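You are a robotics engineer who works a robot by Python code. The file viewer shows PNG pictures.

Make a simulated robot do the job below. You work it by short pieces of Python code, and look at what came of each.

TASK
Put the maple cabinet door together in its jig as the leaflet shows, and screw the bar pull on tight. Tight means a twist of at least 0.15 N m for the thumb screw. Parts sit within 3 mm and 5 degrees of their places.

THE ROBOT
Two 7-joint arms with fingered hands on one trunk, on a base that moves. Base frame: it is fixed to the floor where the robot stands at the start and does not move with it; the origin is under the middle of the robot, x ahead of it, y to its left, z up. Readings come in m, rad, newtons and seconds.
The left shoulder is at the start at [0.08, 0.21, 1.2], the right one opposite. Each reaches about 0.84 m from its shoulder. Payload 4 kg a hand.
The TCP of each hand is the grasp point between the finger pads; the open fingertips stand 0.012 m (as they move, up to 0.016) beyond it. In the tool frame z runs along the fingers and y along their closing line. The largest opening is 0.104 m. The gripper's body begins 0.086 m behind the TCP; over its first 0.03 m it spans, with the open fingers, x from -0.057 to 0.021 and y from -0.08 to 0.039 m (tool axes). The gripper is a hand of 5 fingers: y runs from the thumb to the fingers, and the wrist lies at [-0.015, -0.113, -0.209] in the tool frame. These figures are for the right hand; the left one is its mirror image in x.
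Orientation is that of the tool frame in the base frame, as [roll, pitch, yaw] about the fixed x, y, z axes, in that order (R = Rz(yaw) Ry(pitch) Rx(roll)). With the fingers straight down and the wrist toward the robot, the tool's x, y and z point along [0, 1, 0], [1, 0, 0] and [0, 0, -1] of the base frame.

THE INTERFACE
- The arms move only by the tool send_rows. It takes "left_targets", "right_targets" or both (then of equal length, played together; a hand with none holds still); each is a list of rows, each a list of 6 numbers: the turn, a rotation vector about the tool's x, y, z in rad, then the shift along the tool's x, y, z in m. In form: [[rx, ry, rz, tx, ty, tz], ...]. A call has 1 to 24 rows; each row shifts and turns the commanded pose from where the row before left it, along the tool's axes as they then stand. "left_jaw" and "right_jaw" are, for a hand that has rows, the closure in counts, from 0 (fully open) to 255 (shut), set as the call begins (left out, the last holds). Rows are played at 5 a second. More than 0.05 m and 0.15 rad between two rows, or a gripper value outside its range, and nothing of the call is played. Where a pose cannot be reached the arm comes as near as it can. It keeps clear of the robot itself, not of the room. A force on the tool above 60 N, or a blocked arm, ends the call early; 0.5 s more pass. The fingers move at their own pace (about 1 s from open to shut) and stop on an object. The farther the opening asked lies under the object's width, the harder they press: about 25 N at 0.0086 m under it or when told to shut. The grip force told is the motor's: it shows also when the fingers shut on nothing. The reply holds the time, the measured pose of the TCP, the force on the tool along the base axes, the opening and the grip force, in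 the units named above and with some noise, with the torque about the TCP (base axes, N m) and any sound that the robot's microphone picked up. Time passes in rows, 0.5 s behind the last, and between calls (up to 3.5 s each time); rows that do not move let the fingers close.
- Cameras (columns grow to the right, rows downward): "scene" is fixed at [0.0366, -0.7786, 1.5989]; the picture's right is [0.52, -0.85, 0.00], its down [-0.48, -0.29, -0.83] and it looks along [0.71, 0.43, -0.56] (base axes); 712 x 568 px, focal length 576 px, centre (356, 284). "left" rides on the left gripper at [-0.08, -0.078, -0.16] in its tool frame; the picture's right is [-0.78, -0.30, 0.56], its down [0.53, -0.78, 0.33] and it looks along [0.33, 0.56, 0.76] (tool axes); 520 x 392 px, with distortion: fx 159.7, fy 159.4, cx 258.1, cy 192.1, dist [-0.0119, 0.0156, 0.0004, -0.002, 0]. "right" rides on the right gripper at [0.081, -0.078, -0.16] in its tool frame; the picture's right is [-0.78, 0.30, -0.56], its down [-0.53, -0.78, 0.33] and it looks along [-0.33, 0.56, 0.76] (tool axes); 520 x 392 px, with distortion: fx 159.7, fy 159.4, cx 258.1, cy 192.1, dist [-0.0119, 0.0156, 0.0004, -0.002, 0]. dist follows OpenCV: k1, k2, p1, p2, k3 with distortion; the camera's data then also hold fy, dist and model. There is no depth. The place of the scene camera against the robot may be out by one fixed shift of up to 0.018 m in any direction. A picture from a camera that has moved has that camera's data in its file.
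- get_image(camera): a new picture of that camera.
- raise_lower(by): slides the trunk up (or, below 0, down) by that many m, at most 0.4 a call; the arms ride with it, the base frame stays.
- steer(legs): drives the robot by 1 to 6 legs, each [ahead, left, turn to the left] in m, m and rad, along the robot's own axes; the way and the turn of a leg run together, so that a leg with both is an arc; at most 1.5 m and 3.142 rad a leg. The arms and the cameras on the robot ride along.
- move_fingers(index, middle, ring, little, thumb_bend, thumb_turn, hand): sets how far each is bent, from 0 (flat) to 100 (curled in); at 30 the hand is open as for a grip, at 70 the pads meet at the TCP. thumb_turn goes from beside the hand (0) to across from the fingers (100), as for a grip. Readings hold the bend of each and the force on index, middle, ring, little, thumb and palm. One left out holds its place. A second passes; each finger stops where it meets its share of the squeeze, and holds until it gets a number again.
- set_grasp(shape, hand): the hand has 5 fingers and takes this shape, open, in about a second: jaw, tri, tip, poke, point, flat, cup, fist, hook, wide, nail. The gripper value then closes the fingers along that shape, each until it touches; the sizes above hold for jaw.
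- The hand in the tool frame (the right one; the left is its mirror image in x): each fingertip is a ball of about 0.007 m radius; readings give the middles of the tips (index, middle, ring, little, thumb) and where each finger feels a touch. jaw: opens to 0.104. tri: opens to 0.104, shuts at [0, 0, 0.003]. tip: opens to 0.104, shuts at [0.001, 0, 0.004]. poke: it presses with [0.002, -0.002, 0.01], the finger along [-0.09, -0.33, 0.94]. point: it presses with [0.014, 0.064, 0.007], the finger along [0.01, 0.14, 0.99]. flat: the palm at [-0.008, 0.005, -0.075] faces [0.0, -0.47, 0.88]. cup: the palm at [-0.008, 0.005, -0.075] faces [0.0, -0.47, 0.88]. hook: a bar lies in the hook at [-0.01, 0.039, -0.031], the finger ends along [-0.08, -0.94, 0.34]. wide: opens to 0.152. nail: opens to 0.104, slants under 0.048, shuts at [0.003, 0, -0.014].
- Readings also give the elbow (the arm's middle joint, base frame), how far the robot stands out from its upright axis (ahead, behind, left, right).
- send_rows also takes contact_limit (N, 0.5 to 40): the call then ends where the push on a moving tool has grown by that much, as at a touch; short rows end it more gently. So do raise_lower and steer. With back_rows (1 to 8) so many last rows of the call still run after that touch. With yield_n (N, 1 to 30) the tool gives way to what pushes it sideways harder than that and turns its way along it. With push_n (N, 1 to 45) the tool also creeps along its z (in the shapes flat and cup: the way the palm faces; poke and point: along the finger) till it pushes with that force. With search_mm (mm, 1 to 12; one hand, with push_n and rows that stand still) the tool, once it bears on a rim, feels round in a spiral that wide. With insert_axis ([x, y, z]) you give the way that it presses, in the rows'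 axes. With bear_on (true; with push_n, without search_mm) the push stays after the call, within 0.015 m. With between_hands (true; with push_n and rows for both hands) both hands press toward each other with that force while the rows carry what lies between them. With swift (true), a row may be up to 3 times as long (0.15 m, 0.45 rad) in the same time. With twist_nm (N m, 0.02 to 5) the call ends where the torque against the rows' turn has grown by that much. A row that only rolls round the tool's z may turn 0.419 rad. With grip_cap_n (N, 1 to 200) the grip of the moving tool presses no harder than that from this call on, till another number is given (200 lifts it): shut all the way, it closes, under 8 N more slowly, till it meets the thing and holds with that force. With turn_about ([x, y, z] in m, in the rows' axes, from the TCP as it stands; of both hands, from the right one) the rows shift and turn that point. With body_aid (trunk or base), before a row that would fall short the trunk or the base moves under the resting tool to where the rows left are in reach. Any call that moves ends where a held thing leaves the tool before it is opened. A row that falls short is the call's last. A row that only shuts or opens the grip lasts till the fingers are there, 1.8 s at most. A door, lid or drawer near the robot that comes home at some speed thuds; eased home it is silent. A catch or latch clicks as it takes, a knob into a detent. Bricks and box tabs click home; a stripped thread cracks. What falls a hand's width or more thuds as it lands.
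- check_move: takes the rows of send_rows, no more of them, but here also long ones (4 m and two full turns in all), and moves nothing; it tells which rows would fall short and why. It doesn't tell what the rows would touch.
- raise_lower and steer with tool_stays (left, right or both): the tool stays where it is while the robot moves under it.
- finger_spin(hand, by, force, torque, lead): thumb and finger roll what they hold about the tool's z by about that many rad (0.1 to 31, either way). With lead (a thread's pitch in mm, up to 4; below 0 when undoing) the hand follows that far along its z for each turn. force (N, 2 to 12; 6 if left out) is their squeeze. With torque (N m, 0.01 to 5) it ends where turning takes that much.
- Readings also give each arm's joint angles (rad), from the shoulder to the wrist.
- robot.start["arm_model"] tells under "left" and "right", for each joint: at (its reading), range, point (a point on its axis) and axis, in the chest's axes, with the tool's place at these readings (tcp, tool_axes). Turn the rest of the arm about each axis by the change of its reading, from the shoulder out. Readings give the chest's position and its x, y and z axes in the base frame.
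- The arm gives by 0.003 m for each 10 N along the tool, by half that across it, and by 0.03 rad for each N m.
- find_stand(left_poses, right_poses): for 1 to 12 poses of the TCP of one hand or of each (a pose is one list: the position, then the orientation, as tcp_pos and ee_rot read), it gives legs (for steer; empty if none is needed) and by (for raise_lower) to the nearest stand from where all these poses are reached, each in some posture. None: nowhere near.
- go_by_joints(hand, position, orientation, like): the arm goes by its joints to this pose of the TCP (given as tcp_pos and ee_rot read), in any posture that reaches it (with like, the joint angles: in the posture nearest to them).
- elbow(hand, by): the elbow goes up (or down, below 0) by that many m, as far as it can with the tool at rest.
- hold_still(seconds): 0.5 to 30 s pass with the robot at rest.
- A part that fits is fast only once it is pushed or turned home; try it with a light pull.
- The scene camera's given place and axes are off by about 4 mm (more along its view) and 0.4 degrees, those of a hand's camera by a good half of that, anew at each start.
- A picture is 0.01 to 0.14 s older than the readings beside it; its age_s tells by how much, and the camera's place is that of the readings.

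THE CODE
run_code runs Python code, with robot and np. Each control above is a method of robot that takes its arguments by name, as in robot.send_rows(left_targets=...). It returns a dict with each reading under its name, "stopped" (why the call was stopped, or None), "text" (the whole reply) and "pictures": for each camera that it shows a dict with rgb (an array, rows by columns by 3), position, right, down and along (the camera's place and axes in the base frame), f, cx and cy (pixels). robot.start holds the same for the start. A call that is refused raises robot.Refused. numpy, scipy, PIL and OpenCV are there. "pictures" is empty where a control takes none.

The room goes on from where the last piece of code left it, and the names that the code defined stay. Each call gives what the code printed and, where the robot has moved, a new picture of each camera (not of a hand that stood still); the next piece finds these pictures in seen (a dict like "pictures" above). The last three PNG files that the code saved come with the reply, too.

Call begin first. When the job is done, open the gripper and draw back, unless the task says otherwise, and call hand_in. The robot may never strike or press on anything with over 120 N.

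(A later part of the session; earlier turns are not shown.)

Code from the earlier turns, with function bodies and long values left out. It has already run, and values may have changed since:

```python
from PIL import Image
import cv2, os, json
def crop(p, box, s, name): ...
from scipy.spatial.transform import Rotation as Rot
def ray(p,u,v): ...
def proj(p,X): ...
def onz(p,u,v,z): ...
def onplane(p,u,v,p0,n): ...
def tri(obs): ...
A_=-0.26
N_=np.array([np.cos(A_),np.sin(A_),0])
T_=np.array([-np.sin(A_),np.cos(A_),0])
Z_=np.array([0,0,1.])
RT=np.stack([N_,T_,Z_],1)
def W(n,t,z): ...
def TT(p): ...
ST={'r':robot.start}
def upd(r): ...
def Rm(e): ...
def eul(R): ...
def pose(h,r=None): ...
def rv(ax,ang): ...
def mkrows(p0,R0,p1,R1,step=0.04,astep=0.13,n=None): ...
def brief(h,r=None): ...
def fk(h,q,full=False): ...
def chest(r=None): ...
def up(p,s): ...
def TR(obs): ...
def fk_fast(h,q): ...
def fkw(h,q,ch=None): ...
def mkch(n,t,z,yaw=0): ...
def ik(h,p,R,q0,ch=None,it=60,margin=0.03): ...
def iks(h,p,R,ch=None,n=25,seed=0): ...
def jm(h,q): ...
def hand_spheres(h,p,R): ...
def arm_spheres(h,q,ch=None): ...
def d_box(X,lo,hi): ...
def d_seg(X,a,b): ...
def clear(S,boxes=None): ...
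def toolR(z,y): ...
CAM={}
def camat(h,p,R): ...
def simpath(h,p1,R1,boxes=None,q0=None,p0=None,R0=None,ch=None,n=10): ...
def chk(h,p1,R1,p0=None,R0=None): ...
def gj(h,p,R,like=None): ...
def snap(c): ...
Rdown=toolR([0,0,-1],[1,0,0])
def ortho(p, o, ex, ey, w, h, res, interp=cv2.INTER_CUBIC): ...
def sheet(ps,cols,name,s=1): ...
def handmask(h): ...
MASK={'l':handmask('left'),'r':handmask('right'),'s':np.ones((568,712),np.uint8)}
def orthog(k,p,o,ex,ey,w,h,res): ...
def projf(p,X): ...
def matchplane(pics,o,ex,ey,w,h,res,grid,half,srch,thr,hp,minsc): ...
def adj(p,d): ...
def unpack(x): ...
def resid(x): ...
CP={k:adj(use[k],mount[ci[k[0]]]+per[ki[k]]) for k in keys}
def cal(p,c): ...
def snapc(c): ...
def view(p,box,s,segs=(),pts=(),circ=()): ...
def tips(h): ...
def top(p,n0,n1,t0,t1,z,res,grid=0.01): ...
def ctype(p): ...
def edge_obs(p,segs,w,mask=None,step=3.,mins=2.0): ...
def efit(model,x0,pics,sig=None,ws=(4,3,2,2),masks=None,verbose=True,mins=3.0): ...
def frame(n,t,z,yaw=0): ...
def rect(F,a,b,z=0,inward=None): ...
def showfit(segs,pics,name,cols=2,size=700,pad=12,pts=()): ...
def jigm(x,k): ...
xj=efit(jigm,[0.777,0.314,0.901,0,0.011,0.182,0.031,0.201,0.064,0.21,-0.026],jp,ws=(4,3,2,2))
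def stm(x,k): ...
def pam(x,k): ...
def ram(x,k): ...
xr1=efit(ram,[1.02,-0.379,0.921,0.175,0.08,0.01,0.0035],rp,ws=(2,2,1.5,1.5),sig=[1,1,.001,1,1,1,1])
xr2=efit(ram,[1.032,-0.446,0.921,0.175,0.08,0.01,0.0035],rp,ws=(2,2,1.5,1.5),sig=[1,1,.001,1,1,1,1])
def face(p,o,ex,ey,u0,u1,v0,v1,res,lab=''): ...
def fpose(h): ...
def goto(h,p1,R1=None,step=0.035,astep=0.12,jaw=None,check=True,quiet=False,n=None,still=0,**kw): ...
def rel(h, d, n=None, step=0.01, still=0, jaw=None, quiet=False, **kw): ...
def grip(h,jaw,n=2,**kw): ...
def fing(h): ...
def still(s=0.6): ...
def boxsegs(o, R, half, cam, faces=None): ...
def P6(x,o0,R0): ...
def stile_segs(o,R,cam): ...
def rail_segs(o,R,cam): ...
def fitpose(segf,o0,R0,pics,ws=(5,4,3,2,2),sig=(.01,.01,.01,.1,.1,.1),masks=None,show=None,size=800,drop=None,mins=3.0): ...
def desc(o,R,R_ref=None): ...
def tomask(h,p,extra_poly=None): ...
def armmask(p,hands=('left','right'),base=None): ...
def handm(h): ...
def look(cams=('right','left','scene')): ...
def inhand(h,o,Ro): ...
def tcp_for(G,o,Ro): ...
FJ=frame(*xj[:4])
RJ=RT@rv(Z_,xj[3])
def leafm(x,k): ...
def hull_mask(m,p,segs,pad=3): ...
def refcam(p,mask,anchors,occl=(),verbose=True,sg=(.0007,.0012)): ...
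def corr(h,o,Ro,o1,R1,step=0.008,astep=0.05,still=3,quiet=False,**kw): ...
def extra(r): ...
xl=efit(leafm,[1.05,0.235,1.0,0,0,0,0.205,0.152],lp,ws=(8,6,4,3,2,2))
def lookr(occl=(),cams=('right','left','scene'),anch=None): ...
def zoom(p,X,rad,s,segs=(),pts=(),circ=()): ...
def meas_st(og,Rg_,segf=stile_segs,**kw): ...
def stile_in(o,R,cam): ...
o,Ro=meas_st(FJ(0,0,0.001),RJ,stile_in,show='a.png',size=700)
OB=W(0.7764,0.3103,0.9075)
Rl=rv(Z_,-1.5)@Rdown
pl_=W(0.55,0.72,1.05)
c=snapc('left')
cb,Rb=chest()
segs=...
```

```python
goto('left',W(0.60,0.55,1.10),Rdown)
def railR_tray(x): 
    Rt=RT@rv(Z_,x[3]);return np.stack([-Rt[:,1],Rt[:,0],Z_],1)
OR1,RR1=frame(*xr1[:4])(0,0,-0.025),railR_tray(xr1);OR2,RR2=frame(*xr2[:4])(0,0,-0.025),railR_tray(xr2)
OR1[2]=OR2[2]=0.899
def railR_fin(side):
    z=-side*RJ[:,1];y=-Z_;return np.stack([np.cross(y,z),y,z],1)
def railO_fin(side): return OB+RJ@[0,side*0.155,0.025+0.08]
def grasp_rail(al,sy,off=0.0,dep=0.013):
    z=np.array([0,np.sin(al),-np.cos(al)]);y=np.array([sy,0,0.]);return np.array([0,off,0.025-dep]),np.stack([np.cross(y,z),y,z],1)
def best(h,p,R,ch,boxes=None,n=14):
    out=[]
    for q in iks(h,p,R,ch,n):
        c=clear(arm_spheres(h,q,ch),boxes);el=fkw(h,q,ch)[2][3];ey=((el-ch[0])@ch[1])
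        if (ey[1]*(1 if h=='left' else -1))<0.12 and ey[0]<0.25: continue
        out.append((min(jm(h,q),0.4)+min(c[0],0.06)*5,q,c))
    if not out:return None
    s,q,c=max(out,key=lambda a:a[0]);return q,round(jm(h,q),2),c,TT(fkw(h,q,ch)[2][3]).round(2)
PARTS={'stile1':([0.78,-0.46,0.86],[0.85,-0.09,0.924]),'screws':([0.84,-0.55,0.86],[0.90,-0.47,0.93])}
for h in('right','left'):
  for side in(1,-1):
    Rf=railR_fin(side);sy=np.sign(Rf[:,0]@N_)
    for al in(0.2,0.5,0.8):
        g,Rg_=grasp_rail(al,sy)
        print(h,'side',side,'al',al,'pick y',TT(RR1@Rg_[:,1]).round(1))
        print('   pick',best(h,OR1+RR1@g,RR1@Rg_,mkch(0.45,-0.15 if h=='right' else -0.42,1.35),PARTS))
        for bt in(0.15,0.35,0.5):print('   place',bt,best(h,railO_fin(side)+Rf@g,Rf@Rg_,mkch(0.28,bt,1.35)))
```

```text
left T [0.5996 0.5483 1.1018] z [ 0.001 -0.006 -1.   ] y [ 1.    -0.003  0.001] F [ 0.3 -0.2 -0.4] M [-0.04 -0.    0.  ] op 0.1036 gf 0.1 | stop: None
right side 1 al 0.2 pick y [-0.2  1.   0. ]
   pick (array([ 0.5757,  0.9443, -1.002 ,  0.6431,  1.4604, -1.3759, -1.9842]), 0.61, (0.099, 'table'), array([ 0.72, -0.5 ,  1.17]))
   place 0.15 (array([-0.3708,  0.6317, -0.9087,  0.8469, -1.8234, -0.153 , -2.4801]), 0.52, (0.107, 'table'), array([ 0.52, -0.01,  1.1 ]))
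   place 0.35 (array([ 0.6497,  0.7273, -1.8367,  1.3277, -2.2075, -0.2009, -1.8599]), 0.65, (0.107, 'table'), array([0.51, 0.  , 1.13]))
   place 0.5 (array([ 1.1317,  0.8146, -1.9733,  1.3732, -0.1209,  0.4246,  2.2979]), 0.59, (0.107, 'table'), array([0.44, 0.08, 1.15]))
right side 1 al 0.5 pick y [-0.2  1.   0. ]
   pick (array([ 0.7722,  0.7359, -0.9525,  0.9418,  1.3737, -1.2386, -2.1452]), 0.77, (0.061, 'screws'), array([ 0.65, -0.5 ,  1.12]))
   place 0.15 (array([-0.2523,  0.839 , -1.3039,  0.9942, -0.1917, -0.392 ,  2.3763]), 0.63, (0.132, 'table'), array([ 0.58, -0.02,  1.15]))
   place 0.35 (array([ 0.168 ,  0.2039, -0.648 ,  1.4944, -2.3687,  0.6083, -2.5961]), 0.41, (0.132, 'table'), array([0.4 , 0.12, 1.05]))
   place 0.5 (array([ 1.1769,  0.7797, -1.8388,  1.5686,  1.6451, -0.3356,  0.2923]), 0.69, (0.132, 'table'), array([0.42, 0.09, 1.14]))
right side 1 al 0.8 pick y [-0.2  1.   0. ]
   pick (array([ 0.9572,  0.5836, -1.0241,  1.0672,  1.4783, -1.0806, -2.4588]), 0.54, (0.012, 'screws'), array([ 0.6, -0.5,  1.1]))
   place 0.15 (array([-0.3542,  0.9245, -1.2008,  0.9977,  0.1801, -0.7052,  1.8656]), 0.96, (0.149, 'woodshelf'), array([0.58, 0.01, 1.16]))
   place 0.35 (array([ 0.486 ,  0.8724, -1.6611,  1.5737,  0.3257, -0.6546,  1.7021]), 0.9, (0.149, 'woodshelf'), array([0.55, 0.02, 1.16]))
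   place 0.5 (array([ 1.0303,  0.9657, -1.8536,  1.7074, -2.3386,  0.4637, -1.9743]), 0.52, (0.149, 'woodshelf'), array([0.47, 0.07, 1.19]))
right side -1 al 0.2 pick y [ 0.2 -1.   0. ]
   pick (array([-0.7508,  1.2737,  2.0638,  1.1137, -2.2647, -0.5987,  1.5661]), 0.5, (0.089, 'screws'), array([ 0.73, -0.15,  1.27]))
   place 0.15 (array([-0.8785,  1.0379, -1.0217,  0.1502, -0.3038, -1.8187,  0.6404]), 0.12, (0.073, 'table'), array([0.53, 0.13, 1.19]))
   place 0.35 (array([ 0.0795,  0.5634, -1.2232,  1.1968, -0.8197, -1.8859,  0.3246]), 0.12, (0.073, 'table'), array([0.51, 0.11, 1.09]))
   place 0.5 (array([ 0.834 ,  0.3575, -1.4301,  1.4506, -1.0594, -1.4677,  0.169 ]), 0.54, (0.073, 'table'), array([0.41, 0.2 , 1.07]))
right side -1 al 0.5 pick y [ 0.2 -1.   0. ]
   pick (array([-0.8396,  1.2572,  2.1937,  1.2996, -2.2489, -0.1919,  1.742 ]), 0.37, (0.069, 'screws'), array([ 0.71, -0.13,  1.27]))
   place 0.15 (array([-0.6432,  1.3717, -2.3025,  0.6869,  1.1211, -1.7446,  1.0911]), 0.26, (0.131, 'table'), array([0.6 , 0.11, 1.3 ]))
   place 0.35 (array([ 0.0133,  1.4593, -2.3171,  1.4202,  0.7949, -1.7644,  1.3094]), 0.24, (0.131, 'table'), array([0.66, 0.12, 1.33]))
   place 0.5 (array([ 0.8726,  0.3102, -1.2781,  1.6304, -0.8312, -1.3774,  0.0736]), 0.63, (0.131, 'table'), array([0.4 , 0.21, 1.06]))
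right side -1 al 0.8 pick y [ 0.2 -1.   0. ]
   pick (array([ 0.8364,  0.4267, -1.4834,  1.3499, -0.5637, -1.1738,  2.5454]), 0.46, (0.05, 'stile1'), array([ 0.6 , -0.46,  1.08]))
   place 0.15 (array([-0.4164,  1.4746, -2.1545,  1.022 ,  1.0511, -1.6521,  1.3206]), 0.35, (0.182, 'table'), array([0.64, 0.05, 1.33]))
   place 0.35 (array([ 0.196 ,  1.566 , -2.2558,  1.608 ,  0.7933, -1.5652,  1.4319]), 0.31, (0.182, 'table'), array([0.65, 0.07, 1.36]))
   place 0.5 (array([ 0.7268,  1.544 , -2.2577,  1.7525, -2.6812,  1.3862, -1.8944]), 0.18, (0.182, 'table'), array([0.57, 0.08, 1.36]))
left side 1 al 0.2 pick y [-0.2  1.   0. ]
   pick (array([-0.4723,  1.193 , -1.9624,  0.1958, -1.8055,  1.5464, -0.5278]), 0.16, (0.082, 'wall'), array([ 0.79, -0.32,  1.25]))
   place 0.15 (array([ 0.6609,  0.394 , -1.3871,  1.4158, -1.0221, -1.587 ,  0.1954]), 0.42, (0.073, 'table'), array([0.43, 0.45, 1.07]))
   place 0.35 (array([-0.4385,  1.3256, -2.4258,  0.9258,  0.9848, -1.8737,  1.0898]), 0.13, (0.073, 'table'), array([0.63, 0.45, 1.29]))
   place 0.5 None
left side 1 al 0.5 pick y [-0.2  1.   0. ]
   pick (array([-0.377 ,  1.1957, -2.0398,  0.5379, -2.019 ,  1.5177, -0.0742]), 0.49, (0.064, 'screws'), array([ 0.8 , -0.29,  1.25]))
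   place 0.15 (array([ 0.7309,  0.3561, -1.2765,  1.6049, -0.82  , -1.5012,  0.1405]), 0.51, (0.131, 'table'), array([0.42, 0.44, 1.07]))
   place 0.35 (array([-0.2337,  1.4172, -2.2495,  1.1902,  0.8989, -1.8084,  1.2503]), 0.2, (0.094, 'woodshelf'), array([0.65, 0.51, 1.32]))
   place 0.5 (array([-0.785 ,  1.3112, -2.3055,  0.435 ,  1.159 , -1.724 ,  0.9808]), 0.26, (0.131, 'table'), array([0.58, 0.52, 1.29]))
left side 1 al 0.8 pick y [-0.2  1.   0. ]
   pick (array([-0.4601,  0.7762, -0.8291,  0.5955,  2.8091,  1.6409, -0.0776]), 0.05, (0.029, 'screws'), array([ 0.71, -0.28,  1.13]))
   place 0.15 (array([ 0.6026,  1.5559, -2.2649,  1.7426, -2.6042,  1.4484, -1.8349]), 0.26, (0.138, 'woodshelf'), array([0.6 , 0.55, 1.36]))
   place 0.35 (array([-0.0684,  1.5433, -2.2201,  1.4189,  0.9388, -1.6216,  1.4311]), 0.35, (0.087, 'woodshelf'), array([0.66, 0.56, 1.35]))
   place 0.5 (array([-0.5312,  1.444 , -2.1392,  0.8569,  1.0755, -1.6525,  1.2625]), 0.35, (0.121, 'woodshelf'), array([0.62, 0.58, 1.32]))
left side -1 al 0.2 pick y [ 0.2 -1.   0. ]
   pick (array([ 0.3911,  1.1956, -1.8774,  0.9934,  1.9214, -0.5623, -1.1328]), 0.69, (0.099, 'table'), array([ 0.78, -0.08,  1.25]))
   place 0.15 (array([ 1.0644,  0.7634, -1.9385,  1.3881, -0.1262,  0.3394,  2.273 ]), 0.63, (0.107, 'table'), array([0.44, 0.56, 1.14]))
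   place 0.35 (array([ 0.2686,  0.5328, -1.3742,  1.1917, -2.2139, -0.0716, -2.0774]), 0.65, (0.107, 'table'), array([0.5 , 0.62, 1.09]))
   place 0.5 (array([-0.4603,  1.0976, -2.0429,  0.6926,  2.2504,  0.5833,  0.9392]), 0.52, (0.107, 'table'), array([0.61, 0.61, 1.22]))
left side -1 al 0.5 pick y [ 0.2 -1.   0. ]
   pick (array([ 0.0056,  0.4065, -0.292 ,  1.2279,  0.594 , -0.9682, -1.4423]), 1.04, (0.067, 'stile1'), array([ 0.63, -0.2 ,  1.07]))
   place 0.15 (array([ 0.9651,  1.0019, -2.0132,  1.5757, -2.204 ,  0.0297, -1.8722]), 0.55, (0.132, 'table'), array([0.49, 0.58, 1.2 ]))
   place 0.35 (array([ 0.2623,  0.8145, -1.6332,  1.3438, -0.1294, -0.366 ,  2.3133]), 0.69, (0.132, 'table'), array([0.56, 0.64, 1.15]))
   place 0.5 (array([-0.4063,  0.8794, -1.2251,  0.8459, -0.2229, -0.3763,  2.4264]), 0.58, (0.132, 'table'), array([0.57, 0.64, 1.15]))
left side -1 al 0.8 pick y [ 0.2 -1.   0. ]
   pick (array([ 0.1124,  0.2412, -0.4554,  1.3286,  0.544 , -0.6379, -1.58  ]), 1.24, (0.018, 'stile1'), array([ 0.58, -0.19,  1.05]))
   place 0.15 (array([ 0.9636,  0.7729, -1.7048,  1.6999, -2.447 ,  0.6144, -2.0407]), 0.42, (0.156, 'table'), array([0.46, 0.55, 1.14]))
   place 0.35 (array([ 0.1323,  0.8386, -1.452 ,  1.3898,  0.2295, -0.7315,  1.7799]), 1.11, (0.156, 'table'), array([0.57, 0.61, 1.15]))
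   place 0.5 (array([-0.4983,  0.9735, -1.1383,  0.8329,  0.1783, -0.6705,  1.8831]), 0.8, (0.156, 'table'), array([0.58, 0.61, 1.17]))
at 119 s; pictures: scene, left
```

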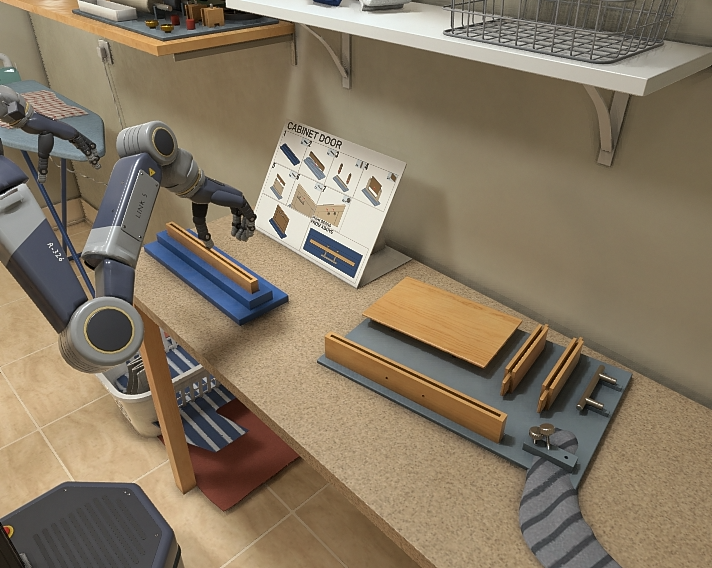

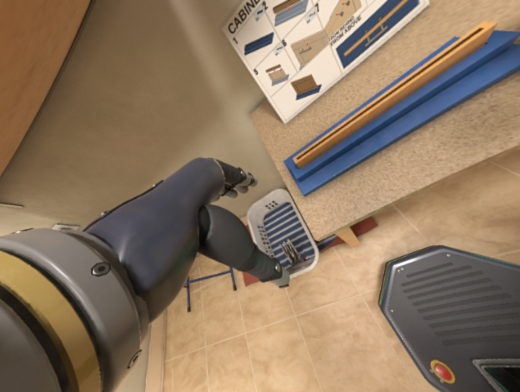

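```python
def base(): 
    r=ST['r'];x,y,hd=r['robot x, y, heading'];c=TT(r['chest position']);return np.array([c[0],c[1],hd-A_])
def drive(pts,**kw):
    cur=base();legs=[]
    for n,t,*yw in pts:
        yw=yw[0] if yw else 0.
        d=np.array([n-cur[0],t-cur[1]]);c,s=np.cos(cur[2]),np.sin(cur[2])
        if abs(yw-cur[2])>0.03:
            if np.linalg.norm(d)>0.004:legs.append([float(c*d[0]+s*d[1]),float(-s*d[0]+c*d[1]),0.])
            legs.append([0.,0.,float(yw-cur[2])])
        else: legs.append([float(c*d[0]+s*d[1]),float(-s*d[0]+c*d[1]),float(yw-cur[2])])
        cur=np.array([n,t,yw])
    r=upd(robot.steer(legs=legs,**kw));print('base',base(),'z',r['chest position'][2],r['stopped']);extra(r)
    for h in('left','right'):print('  ',h,TT(pose(h)[0]),'clear',clear(arm_spheres(h,np.array(r[h+'_joint angles']))),'elbow',TT(r[h+'_elbow']).round(2))
    return r
drive([(0.258,-0.2),(0.44,-0.2)])
upd(robot.set_grasp(shape='tri',hand='right'));fing('right')
g,Rg_=grasp_rail(0.5,-1,dep=0.018);pg,Rg=OR2+RR2@g,RR2@Rg_
s=simpath('right',pg+0.09*Z_,Rg,PARTS);print(s)
print(simpath('right',pg,Rg,PARTS,q0=s['q'],p0=pg+0.09*Z_,R0=Rg))
goto('right',pg+0.09*Z_,Rg,jaw=160,still=2);fing('right')
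```

```text
base [ 0.4379 -0.199  -0.003 ] z 1.3493 None
   left [0.7804 0.034  1.1007] clear (0.156, 'table') elbow [0.5  0.12 1.07]
   right [ 0.8793 -0.4175  1.082 ] clear (0.175, 'wshelf') elbow [ 0.58 -0.59  1.12]
  fingers [0.0, 0.0, 0.0, 0.1, 0.0, 0.1] bend [31.0, 30.0, 92.0, 93.0, 34.0, 98.0] tips [[7.8, 58.1, 2.9], [-7.8, 58.9, 3.9], [-24.2, -8.1, -50.4], [-36.8, -9.0, -56.2], [-1.2, -57.9, 1.7]]
{'q': array([ 0.8532,  1.0497, -1.2856,  0.9942,  1.7408, -1.1891, -2.0095]), 'clear': (0.142, 'screws'), 'err': np.float64(0.0001), 'jm': 0.51}
{'q': array([ 0.7543,  0.9358, -1.2728,  0.7482,  1.763 , -1.1093, -2.247 ]), 'clear': (0.056, 'screws'), 'err': np.float64(0.0002), 'jm': 0.71}
right T [ 1.0308 -0.4472  0.9949] z [ 0.472  0.079 -0.878] y [-0.168  0.986 -0.001] F [-0.3 -1.1 -0.1] M [-0.01  0.04  0.  ] op 0.0394 gf 0.2 | stop: None
  fingers [0.1, 0.0, 0.0, 0.1, 0.0, 0.0] bend [55.0, 55.0, 95.0, 96.0, 55.0, 100.0] tips [[8.3, 27.4, 3.9], [-9.4, 25.8, 3.4], [-24.1, -7.2, -56.3], [-36.9, -8.2, -61.8], [-0.1, -28.0, 3.0]]
at 130 s; pictures: scene, right, left
```

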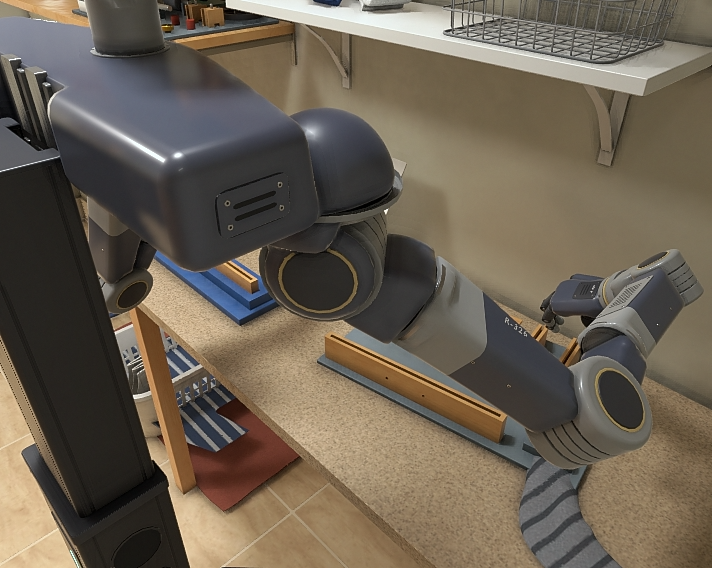

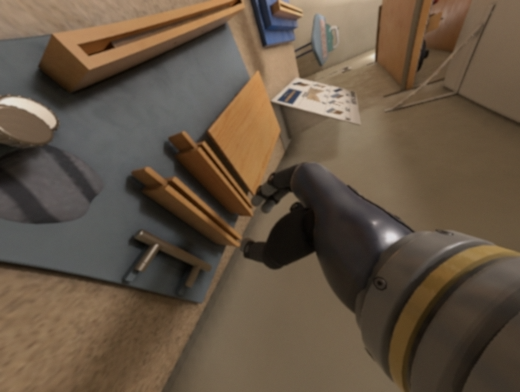

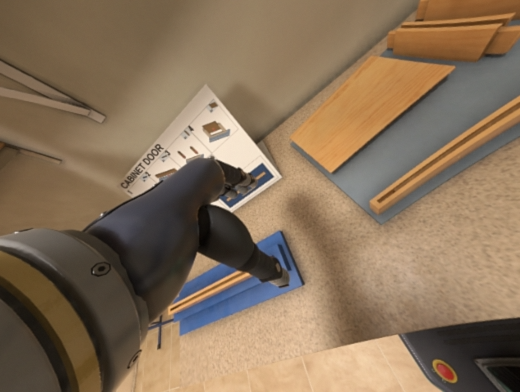

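```python
CP['rp0']=snapc('right');CP['lp0']=snapc('left')
pics,masks=look(('right','left'));pics['s0']=CP['s0'];pics['rj6']=CP['rj6'];pics['rj8']=CP['rj8']
o,Ro=fitpose(rail_segs,OR2,RR2,pics,masks=masks,ws=(2,2,1.5),sig=(.003,.003,.0005,.002,.002,.02),show='a.png',size=600);desc(o,Ro,RR2);print(TT(OR2))
goto('right',pg+0.035*Z_,Rg,jaw=170,step=0.012,still=2)
CP['rp1']=snapc('right')
```

```text
x [ 0.0016 -0.0001  0.0003 -0.0012 -0.0004  0.0009] 
sd [0.0003 0.0001 0.0002 0.0017 0.0017 0.0013] {'right': (187, 0.19), 'left': (32, 0.92), 's0': (138, 0.31), 'rj6': (155, 0.22), 'rj8': (107, 0.37)}
at [ 1.033  -0.4472  0.8993] rot(deg, n t z) [-0.07 -0.02  0.05]
[ 1.0314 -0.4471  0.899 ]
right T [ 1.0317 -0.4452  0.9397] z [ 0.472  0.081 -0.878] y [-0.168  0.986  0.001] F [-1.   0.3  0.3] M [-0.02 -0.01 -0.01] op 0.0351 gf 0.1 | stop: None
at 131 s; pictures: scene, right, a.png
```

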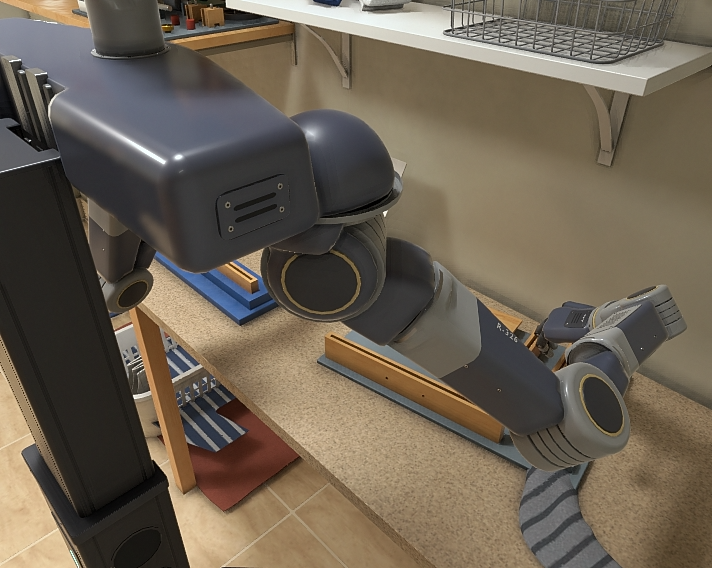

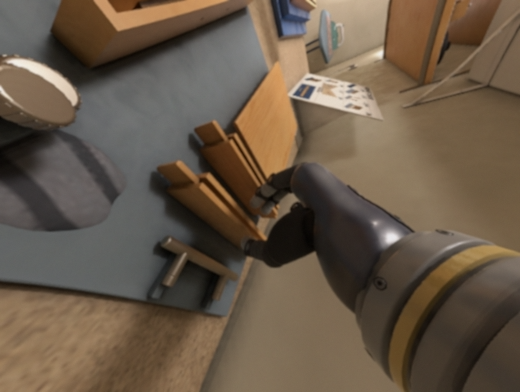

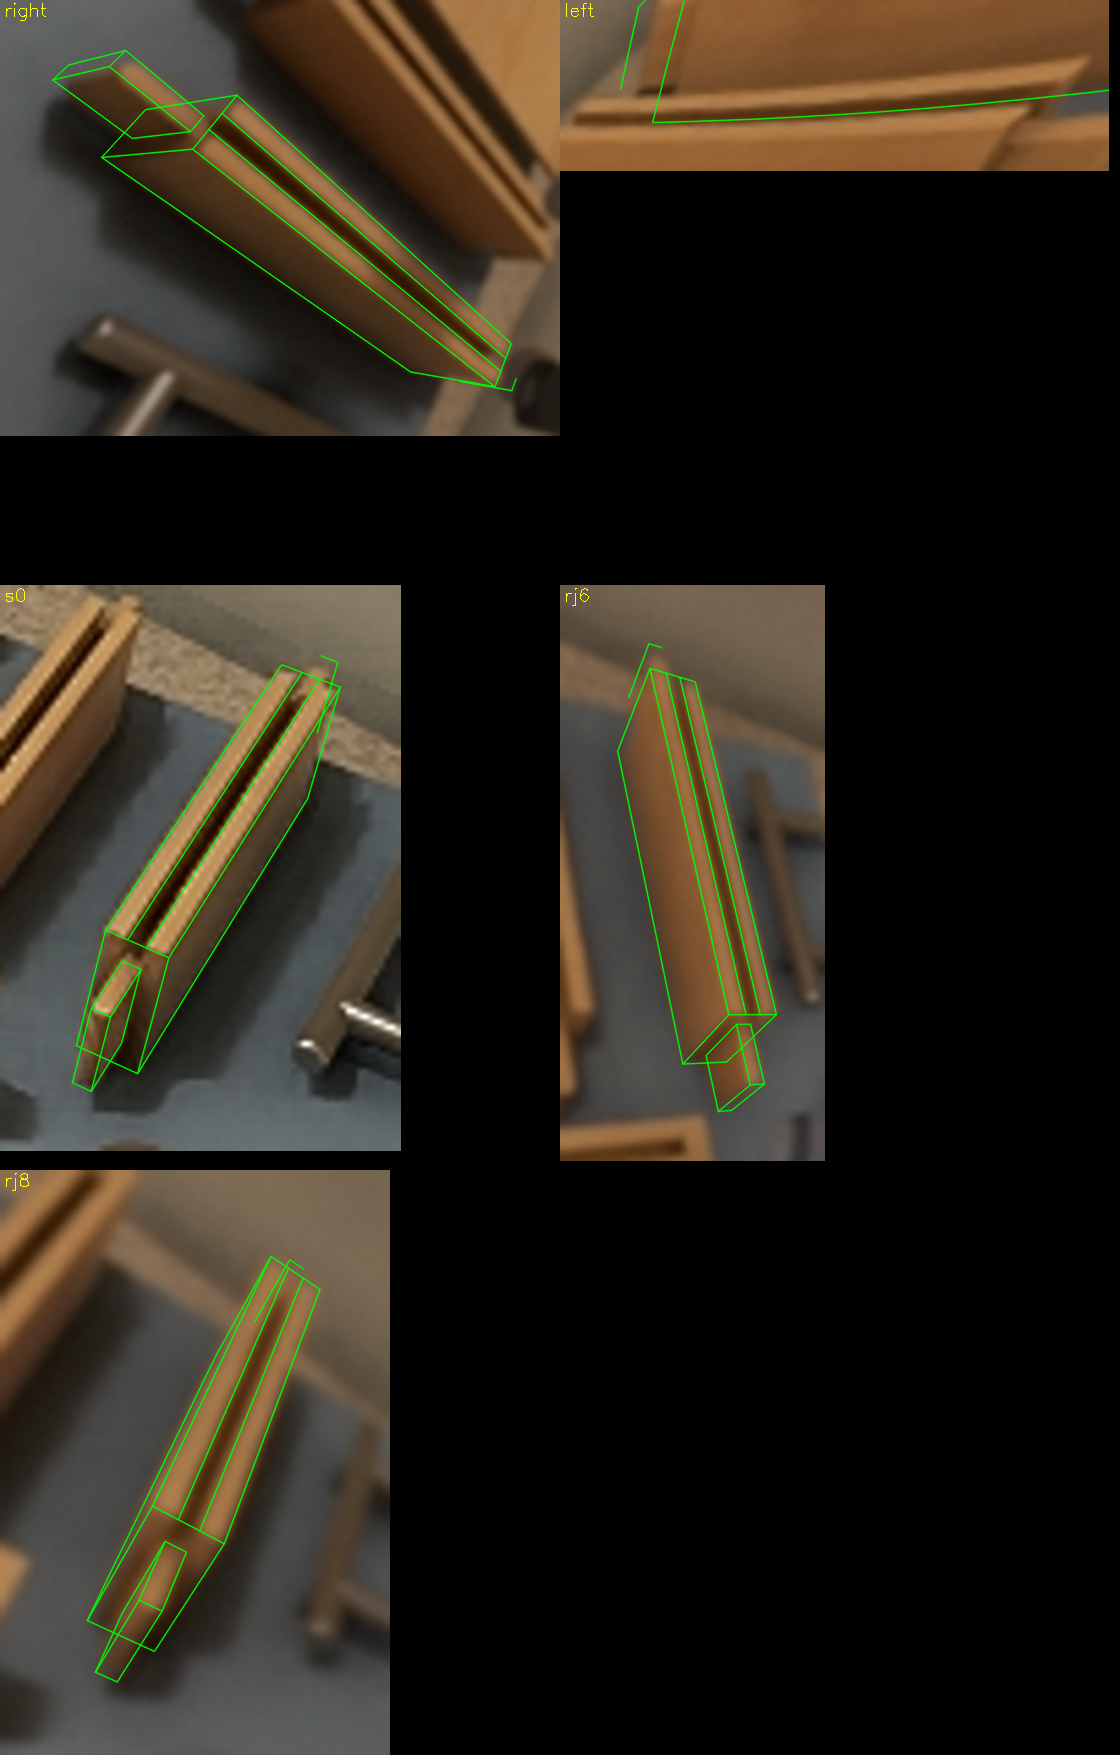

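```python
OR2,RR2=o,Ro;pg,Rg=OR2+RR2@g,RR2@Rg_
r=goto('right',pg,Rg,step=0.006,contact_limit=4,still=1)
CP['rp2']=snapc('right')
if not r['stopped']:
    grip('right',255,n=4)
    rel('right',[0,0,0.02],step=0.005,still=2);fing('right')
    rel('right',[0,0,0.08],step=0.015,still=2);fing('right')
    pics,masks=look(('right',))
    p,R=fpose('right');Ro=R@Rg_.T;o=p-Ro@g
    o,Ro=fitpose(rail_segs,o,Ro,pics,masks=masks,ws=(5,4,3,2,1.5),sig=(.002,.002,.002,.1,.1,.1),show='a.png',size=800);desc(o,Ro,RR2)
```

```text
right T [ 1.0318 -0.4472  0.9078] z [ 0.473  0.09  -0.877] y [-0.176  0.984  0.007] F [0.4 0.  0. ] M [-0.02  0.   -0.03] op 0.0351 gf 0.1 | stop: None
right T [ 1.0334 -0.4462  0.9079] z [ 0.478  0.084 -0.874] y [-0.176  0.984 -0.002] F [-0.1  0.6  0.9] M [ 0.02  0.03 -0.03] op 0.0126 gf 25.1 | stop: None
  fingers [11.2, 12.8, 0.0, 0.0, 23.7, 0.0] bend [66.0, 66.0, 100.0, 100.0, 62.0, 100.0] tips [[7.6, 12.5, 3.0], [-7.0, 12.0, 4.1], [-24.9, -6.8, -63.0], [-36.1, -7.2, -67.5], [1.3, -14.4, 2.2]]
right T [ 1.0336 -0.4462  0.9272] z [ 0.475  0.085 -0.876] y [-0.179  0.984 -0.001] F [ 0.   0.7 -1.3] M [-0.01  0.03 -0.01] op 0.0133 gf 24.8 | stop: None
  > right_mean force (n t z) [-0.03 -0.27 -0.66]
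  fingers [12.2, 11.4, 0.1, 0.1, 23.6, 0.1] bend [66.0, 66.0, 100.0, 100.0, 62.0, 100.0] tips [[7.6, 12.5, 3.0], [-7.8, 11.6, 3.3], [-24.7, -5.5, -65.5], [-37.1, -5.2, -70.7], [1.3, -14.4, 2.2]]
right T [ 1.0329 -0.4475  1.0067] z [ 0.474  0.084 -0.877] y [-0.177  0.984 -0.001] F [-0.4 -0.3 -1.5] M [ 0.   -0.01 -0.02] op 0.0132 gf 24.9 | stop: None
  > right_mean force (n t z) [ 0.27  0.28 -1.09]
  fingers [11.6, 11.9, 0.1, 0.0, 23.6, 0.0] bend [66.0, 66.0, 100.0, 100.0, 63.0, 100.0] tips [[7.6, 12.5, 3.0], [-7.8, 11.6, 3.3], [-24.7, -5.5, -65.5], [-37.6, -4.6, -71.0], [0.9, -14.8, 2.1]]
x [ 0.001   0.0006 -0.0002 -0.0265 -0.0106 -0.0101] 
sd [0.0004 0.0007 0.001  0.0081 0.0093 0.0074] {'right': (116, 0.3)}
at [ 1.0341 -0.4469  0.9999] rot(deg, n t z) [-1.51 -0.71 -0.28]
at 138 s; pictures: scene, right, a.png
```

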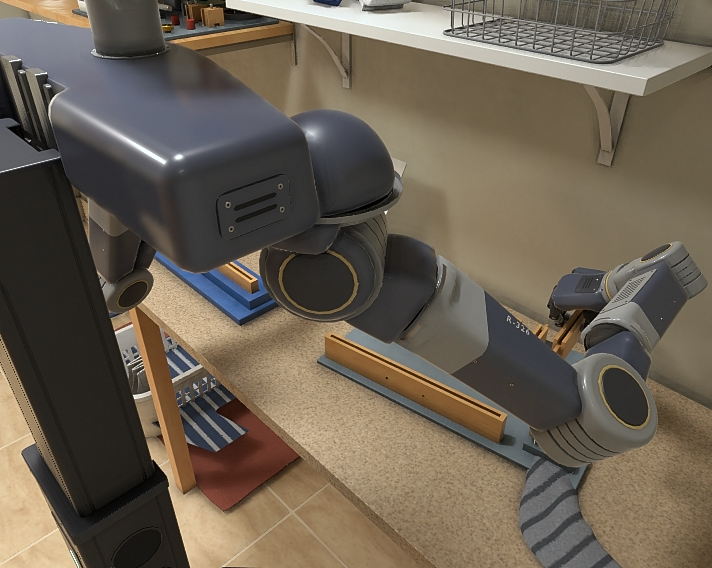

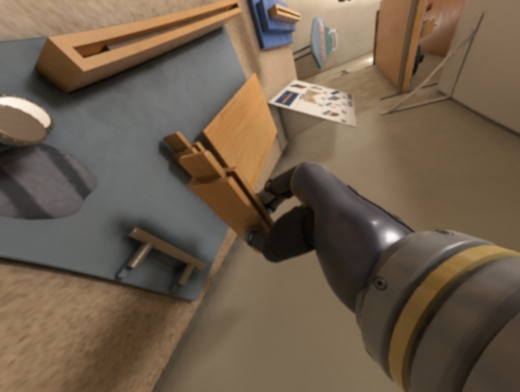

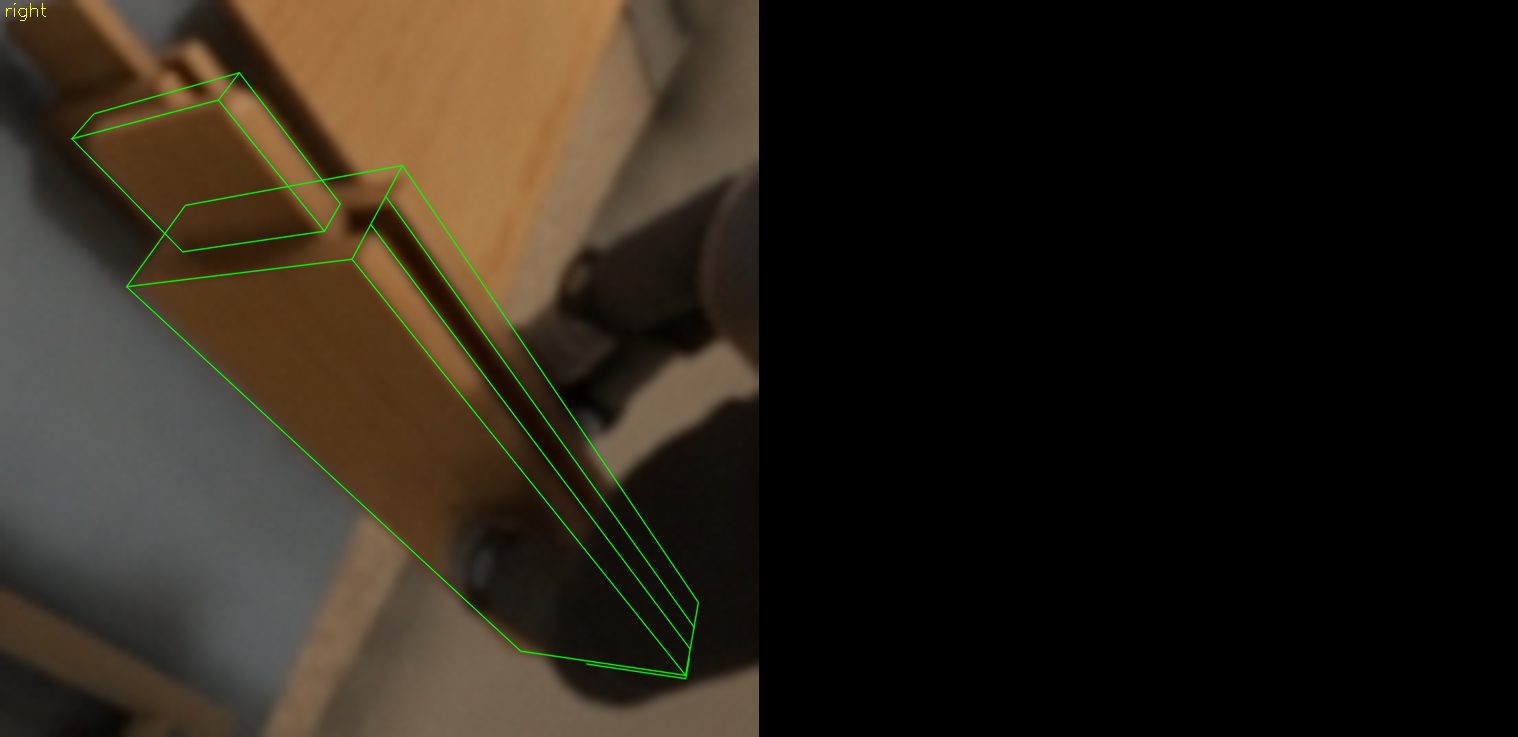

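```python
G=inhand('right',o,Ro)
goto('right',pose('right')[0]+W(-0.08,0.02,0.07))
drive([(0.28,-0.2)])
Rf=railR_fin(1);p1,R1=tcp_for(G,W(0.74,-0.2,1.10),Rf)
pm,Rmid=W(0.76,-0.3,1.10),Rdown
s=simpath('right',pm,Rmid,PARTS);print(s);print(simpath('right',p1,R1,PARTS,q0=s['q'],p0=pm,R0=Rmid))
goto('right',pm,Rmid)
goto('left',W(0.60,0.15,1.10),Rdown)
goto('right',p1,R1);print(ST['r']['right_joint angles']);fing('right')
```

```text
right T [ 0.9517 -0.4277  1.0765] z [ 0.475  0.084 -0.876] y [-0.177  0.984 -0.001] F [-0.4 -1.  -1.1] M [-0.03  0.02  0.01] op 0.0132 gf 24.7 | stop: None
base [ 0.2789 -0.2003 -0.004 ] z 1.35 None
   left [0.6213 0.0317 1.1027] clear (0.248, 'table') elbow [0.34 0.12 1.07]
   right [ 0.796  -0.4268  1.0772] clear (0.166, 'rwall') elbow [ 0.45 -0.65  1.2 ]
{'q': array([ 0.5993,  0.9303, -1.2556,  1.9345,  0.4515, -1.6789,  0.9301]), 'clear': (0.166, 'rwall'), 'err': np.float64(0.0001), 'jm': 0.33}
{'q': array([ 1.1528,  0.171 , -1.3107,  1.9201,  0.8812, -0.9745,  0.5509]), 'clear': (0.161, 'stile1'), 'err': np.float64(0.0001), 'jm': 0.4}
right T [ 0.7595 -0.3003  1.1001] z [ 0.002  0.001 -1.   ] y [ 1.    -0.003  0.002] F [ 1.  -0.6 -0.5] M [ 0.01 -0.02  0.02] op 0.0123 gf 25.4 | stop: None
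left T [0.5994 0.1502 1.0993] z [-0.004 -0.003 -1.   ] y [ 1.    -0.005 -0.004] F [ 0.1  1.4 -0.1] M [ 0.   -0.01 -0.01] op 0.1036 gf 0.0 | stop: None
right T [ 0.7394 -0.2059  1.1001] z [ 0.023  0.88  -0.474] y [ 1.    -0.021  0.009] F [ 1.4 -0.5 -0.5] M [ 0.01 -0.01  0.01] op 0.0123 gf 25.3 | stop: None
[1.08, 0.122, -1.213, 1.93, 0.862, -1.012, 0.52]
  fingers [11.2, 11.9, 0.1, 0.0, 22.8, 0.0] bend [66.0, 66.0, 100.0, 100.0, 63.0, 100.0] tips [[8.6, 12.9, 3.9], [-7.8, 11.6, 3.3], [-24.7, -5.5, -65.5], [-37.6, -4.6, -71.0], [1.0, -14.9, 2.2]]
at 149 s; pictures: scene, right, left
```

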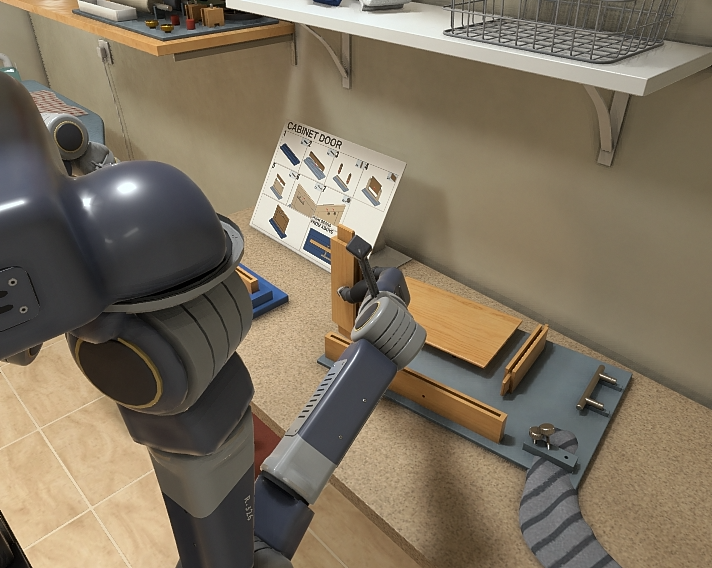

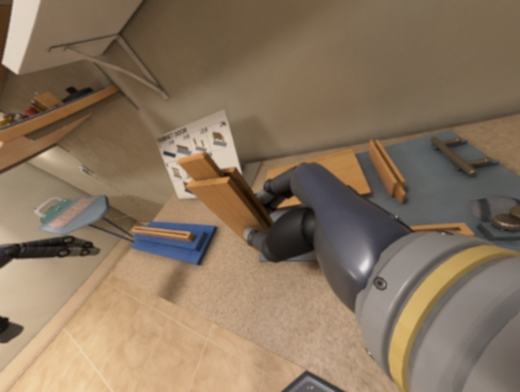

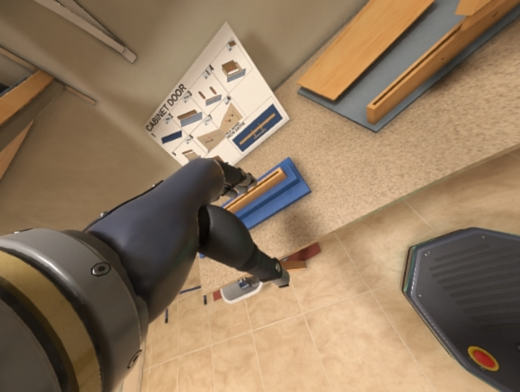

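```python
lib=r'''
FS=np.array([[0.006,0.059,0.003,.011],[-0.028,0.06,0,.011],[-0.043,0.057,-0.019,.011],[0,-0.06,0.002,.011],[0,-0.055,-0.03,.014],[0,-0.045,-0.06,.018],[0.004,0.055,-0.03,.014],[-0.035,0.052,-0.04,.014],[0,0.04,-0.052,.016],[-0.035,0.035,-0.06,.016]])
def finger_spheres(h,p,R,k=1.0):
    S=FS.copy();S[:4,1]*=k;S[4:8,1]*=(0.6+0.4*k)
    if h=='left':S[:,0]*=-1
    return np.c_[S[:,:3]@R.T+p,S[:,3]]
def ssdist(A,B): return float((np.linalg.norm(A[:,None,:3]-B[None,:,:3],axis=2)-A[:,None,3]-B[None,:,3]).min())
def full_spheres(h,q,ch=None,k=1.0):
    p,R,_,_=fkw(h,q,ch);return np.vstack([arm_spheres(h,q,ch),finger_spheres(h,p,R,k)])
def other(h): return 'left' if h=='right' else 'right'
def cur_spheres(h): return full_spheres(h,np.array(ST['r'][h+'_joint angles']))
def observer(h,cam,targets,boxes=None,n=1500,minc=0.03,seed=0,jit=0.015,oth=None,Rref=None,sr=0.7):
    rng=np.random.default_rng(seed);p0,R0=pose(h);q0=np.array(ST['r'][h+'_joint angles']);C=[];dm=cv2.distanceTransform(np.pad(MASK[h[0]],1),cv2.DIST_L2,3)[1:-1,1:-1]
    oth=cur_spheres(other(h)) if oth is None else oth;Rref=R0 if Rref is None else Rref
    for i in range(n):
        R=Rot.from_rotvec(rng.normal(0,sr,3)).as_matrix()@Rref;dc=rng.normal(0,jit,3);p=cam+dc-R@CAM[h][0];c=camat(h,p,R)
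        X=np.array(targets);z=(X-c['position'])@c['along']
        if (z<0.04).any():continue
        uv=projf(c,X)
        if (uv<0).any() or (uv[:,0]>519).any() or (uv[:,1]>391).any():continue
        mg=dm[uv[:,1].astype(int),uv[:,0].astype(int)].min()
        if mg<15:continue
        S=np.vstack([hand_spheres(h,p,R),finger_spheres(h,p,R)])
        if clear(S,boxes)[0]<minc or ssdist(S,oth)<minc:continue
        C.append((Rot.from_matrix(R@Rref.T).magnitude()-min(mg,45)/60+np.linalg.norm(dc)*10,p,R))
    C.sort(key=lambda a:a[0])
    for sc,p,R in C[:40]:
        q,e=ik(h,p,R,q0)
        if e>1e-3 or jm(h,q)<0.12:continue
        S=full_spheres(h,q)
        if clear(S,boxes)[0]>=minc and ssdist(S,oth)>=minc:return p,R,q
    print('no observer pose',len(C))
def simfull(h,way,boxes=None,k=1.0,n=12,q0=None,ch=None,oth=None,start=None,load=None):
    p0,R0=start or pose(h);q=np.array(ST['r'][h+'_joint angles']) if q0 is None else q0;oth=cur_spheres(other(h)) if oth is None else oth;out=[]
    for p1,R1 in way:
        w=Rot.from_matrix(R0.T@R1).as_rotvec();worst=(9,'');emax=0;jmin=9;do=9
        for f in np.linspace(0,1,n+1)[1:]:
            pp,RR=p0+(p1-p0)*f,R0@Rot.from_rotvec(w*f).as_matrix()
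            q,e=ik(h,pp,RR,q,ch,margin=0.0);S=full_spheres(h,q,ch,k)
            if load is not None:S=np.vstack([S,np.c_[load[:,:3]@RR.T+pp,load[:,3]]])
            worst=min(worst,clear(S,boxes));emax=max(emax,e);jmin=min(jmin,jm(h,q));do=min(do,ssdist(S,oth))
        print('  sim',q.round(2),'clear',worst,'other %.3f err %.4f jm %.2f'%(do,emax,jmin));p0,R0=p1,R1;out.append((worst[0],do,emax,jmin))
    return q,np.array(out)
'''
exec(lib); open('lib7.py','w').write(lib)
JIG={'jig':([0.711,0.10,0.86],[0.841,0.52,0.882]),'jigw':([0.746,0.11,0.86],[0.806,0.51,0.906]),'bst':([0.766,0.13,0.86],[0.787,0.49,0.933])}
drive([(0.28,0.33)])
Of=railO_fin(1);p1,R1=tcp_for(G,Of+0.04*Z_,Rf)
simfull('right',[(p1,R1)],JIG,k=0.3)
goto('right',p1,R1,step=0.02,still=2)
bx={**JIG,'rail':([0.76,0.43,0.93],[0.79,0.50,1.17])}
ob=observer('left',W(0.69,0.60,1.03),[Of-0.08*Z_,Of+0.1*Z_,FJ(0,0.2,0)],bx);print(TT(ob[0]),ob[2]);simfull('left',[ob[:2]],bx)
```

```text
base [0.2788 0.327  0.    ] z 1.3496 None
   left [0.5976 0.6755 1.0999] clear (0.211, 'woodshelf') elbow [0.32 0.63 1.07]
   right [0.7373 0.3219 1.1005] clear (0.22, 'table') elbow [0.36 0.08 1.05]
  sim [ 0.38  0.39 -1.11  1.57  0.49 -0.55  1.11] clear (0.081, 'bst') other 0.218 err 0.0000 jm 0.66
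right T [0.7733 0.4591 1.0532] z [ 0.024  0.879 -0.477] y [ 1.    -0.025  0.005] F [-0.3  0.7 -0.8] M [ 0.01  0.   -0.03] op 0.0135 gf 25.1 | stop: None
  > right_mean force (n t z) [ 0.13  0.47 -1.19]
[0.8567 0.5419 0.9772] [ 1.0796  0.4397 -1.0503  0.9908  2.2815 -0.8869 -1.5108]
  sim [ 1.03  0.41 -0.93  0.99  2.19 -0.92 -1.48] clear (0.032, 'jigw') other 0.074 err 0.0002 jm 0.08
at 156 s; pictures: scene, right, left
```

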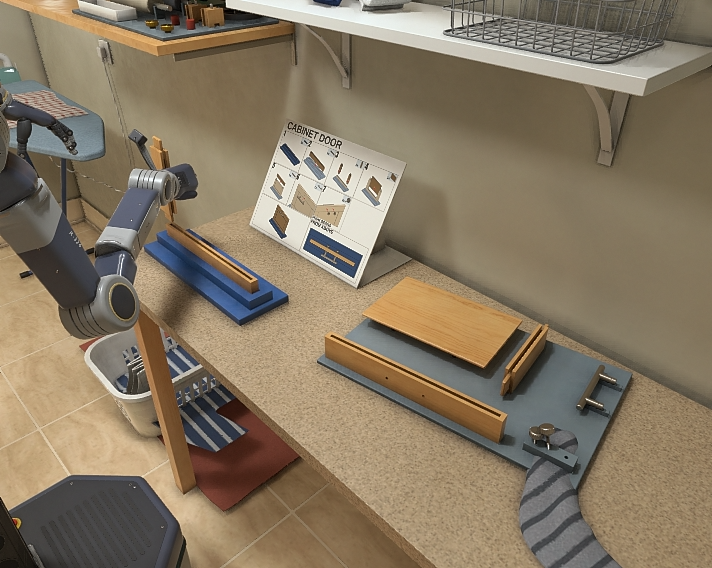

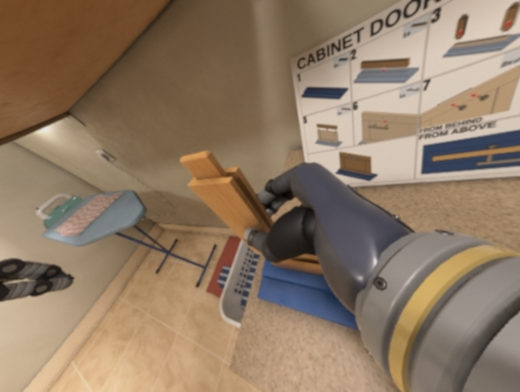

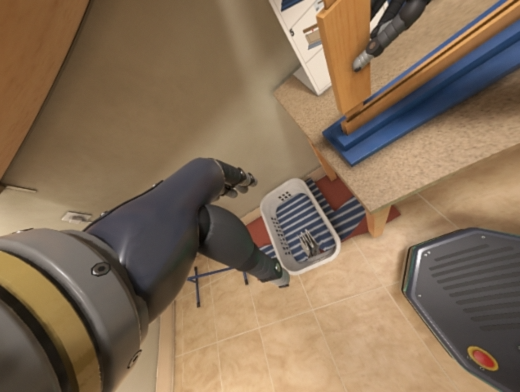

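```python
ob=observer('left',W(0.68,0.63,1.04),[Of-0.08*Z_,Of+0.1*Z_,FJ(0,0.2,0)],bx,minc=0.055,n=4000);print(TT(ob[0]),ob[2])
mid=W(0.72,0.68,1.05)
q,sm=simfull('left',[(mid,ob[1]),ob[:2]],bx)
if sm[:,:2].min()>0.04:
    goto('left',mid,ob[1]);goto('left',ob[0],ob[1],step=0.02,still=3)
    FB=lambda a,b,c=0:OB+RJ@np.array([a,b,c+0.025])
    ANCH=jigm(xj,0)[4:]+leafm(xl,0)+rect(FB,0.0098,0.18,0,1)+rect(FB,0.003,0.1715,0,-1)
    HRL=[.01,.105,.025]
    p,R=fpose('right');o,Ro=p+R@G[0],R@G[1]
    pics,masks=lookr([(o,Ro,HRL)])
    o,Ro=fitpose(rail_segs,o,Ro,pics,masks=masks,ws=(4,3,2,1.5),show='a.png',size=800);desc(o,Ro,Rf);print(TT(Of))
```

```text
[0.8478 0.5911 0.9866] [ 1.2278  0.4279 -1.0569  1.0752  2.1559 -0.8824 -1.4378]
  sim [ 1.69  0.27 -0.85  1.4   1.76 -1.4  -1.1 ] clear (0.159, 'rail') other 0.185 err 0.0000 jm 0.00
  sim [ 1.14  0.38 -0.88  1.08  2.03 -0.93 -1.4 ] clear (0.078, 'jigw') other 0.113 err 0.0000 jm 0.21
left T [0.7201 0.6807 1.0487] z [ 0.537 -0.643 -0.546] y [ 0.706 -0.011  0.708] F [ 0.8 -0.3 -0.2] M [ 0.01 -0.01  0.03] op 0.1036 gf 0.0 | stop: None
left T [0.8481 0.5921 0.9873] z [ 0.542 -0.638 -0.547] y [ 0.703 -0.012  0.711] F [ 0.6 -0.8 -0.5] M [-0.01 -0.01  0.01] op 0.1036 gf 0.0 | stop: None
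  > right_mean force (n t z) [ 0.19  0.1  -1.21]
  refcam [ 0.2 -0.4 -0.4  0.6  0.4 -0.3] 155 0.1
  refcam [ 0.6 -0.   1.4 -0.4 -0.   0.7] 297 0.2
x [ 0.0003  0.0002 -0.0027 -0.017   0.0035  0.0016] 
sd [0.0001 0.0003 0.0002 0.0037 0.0018 0.0041] {'right': (43, 0.91), 'left': (78, 0.51), 'scene': (17, 0.83)}
at [0.7746 0.4664 1.0486] rot(deg, n t z) [-1.12  0.52  0.14]
[0.7761 0.4653 1.0125]
at 161 s; pictures: scene, left, a.png
```

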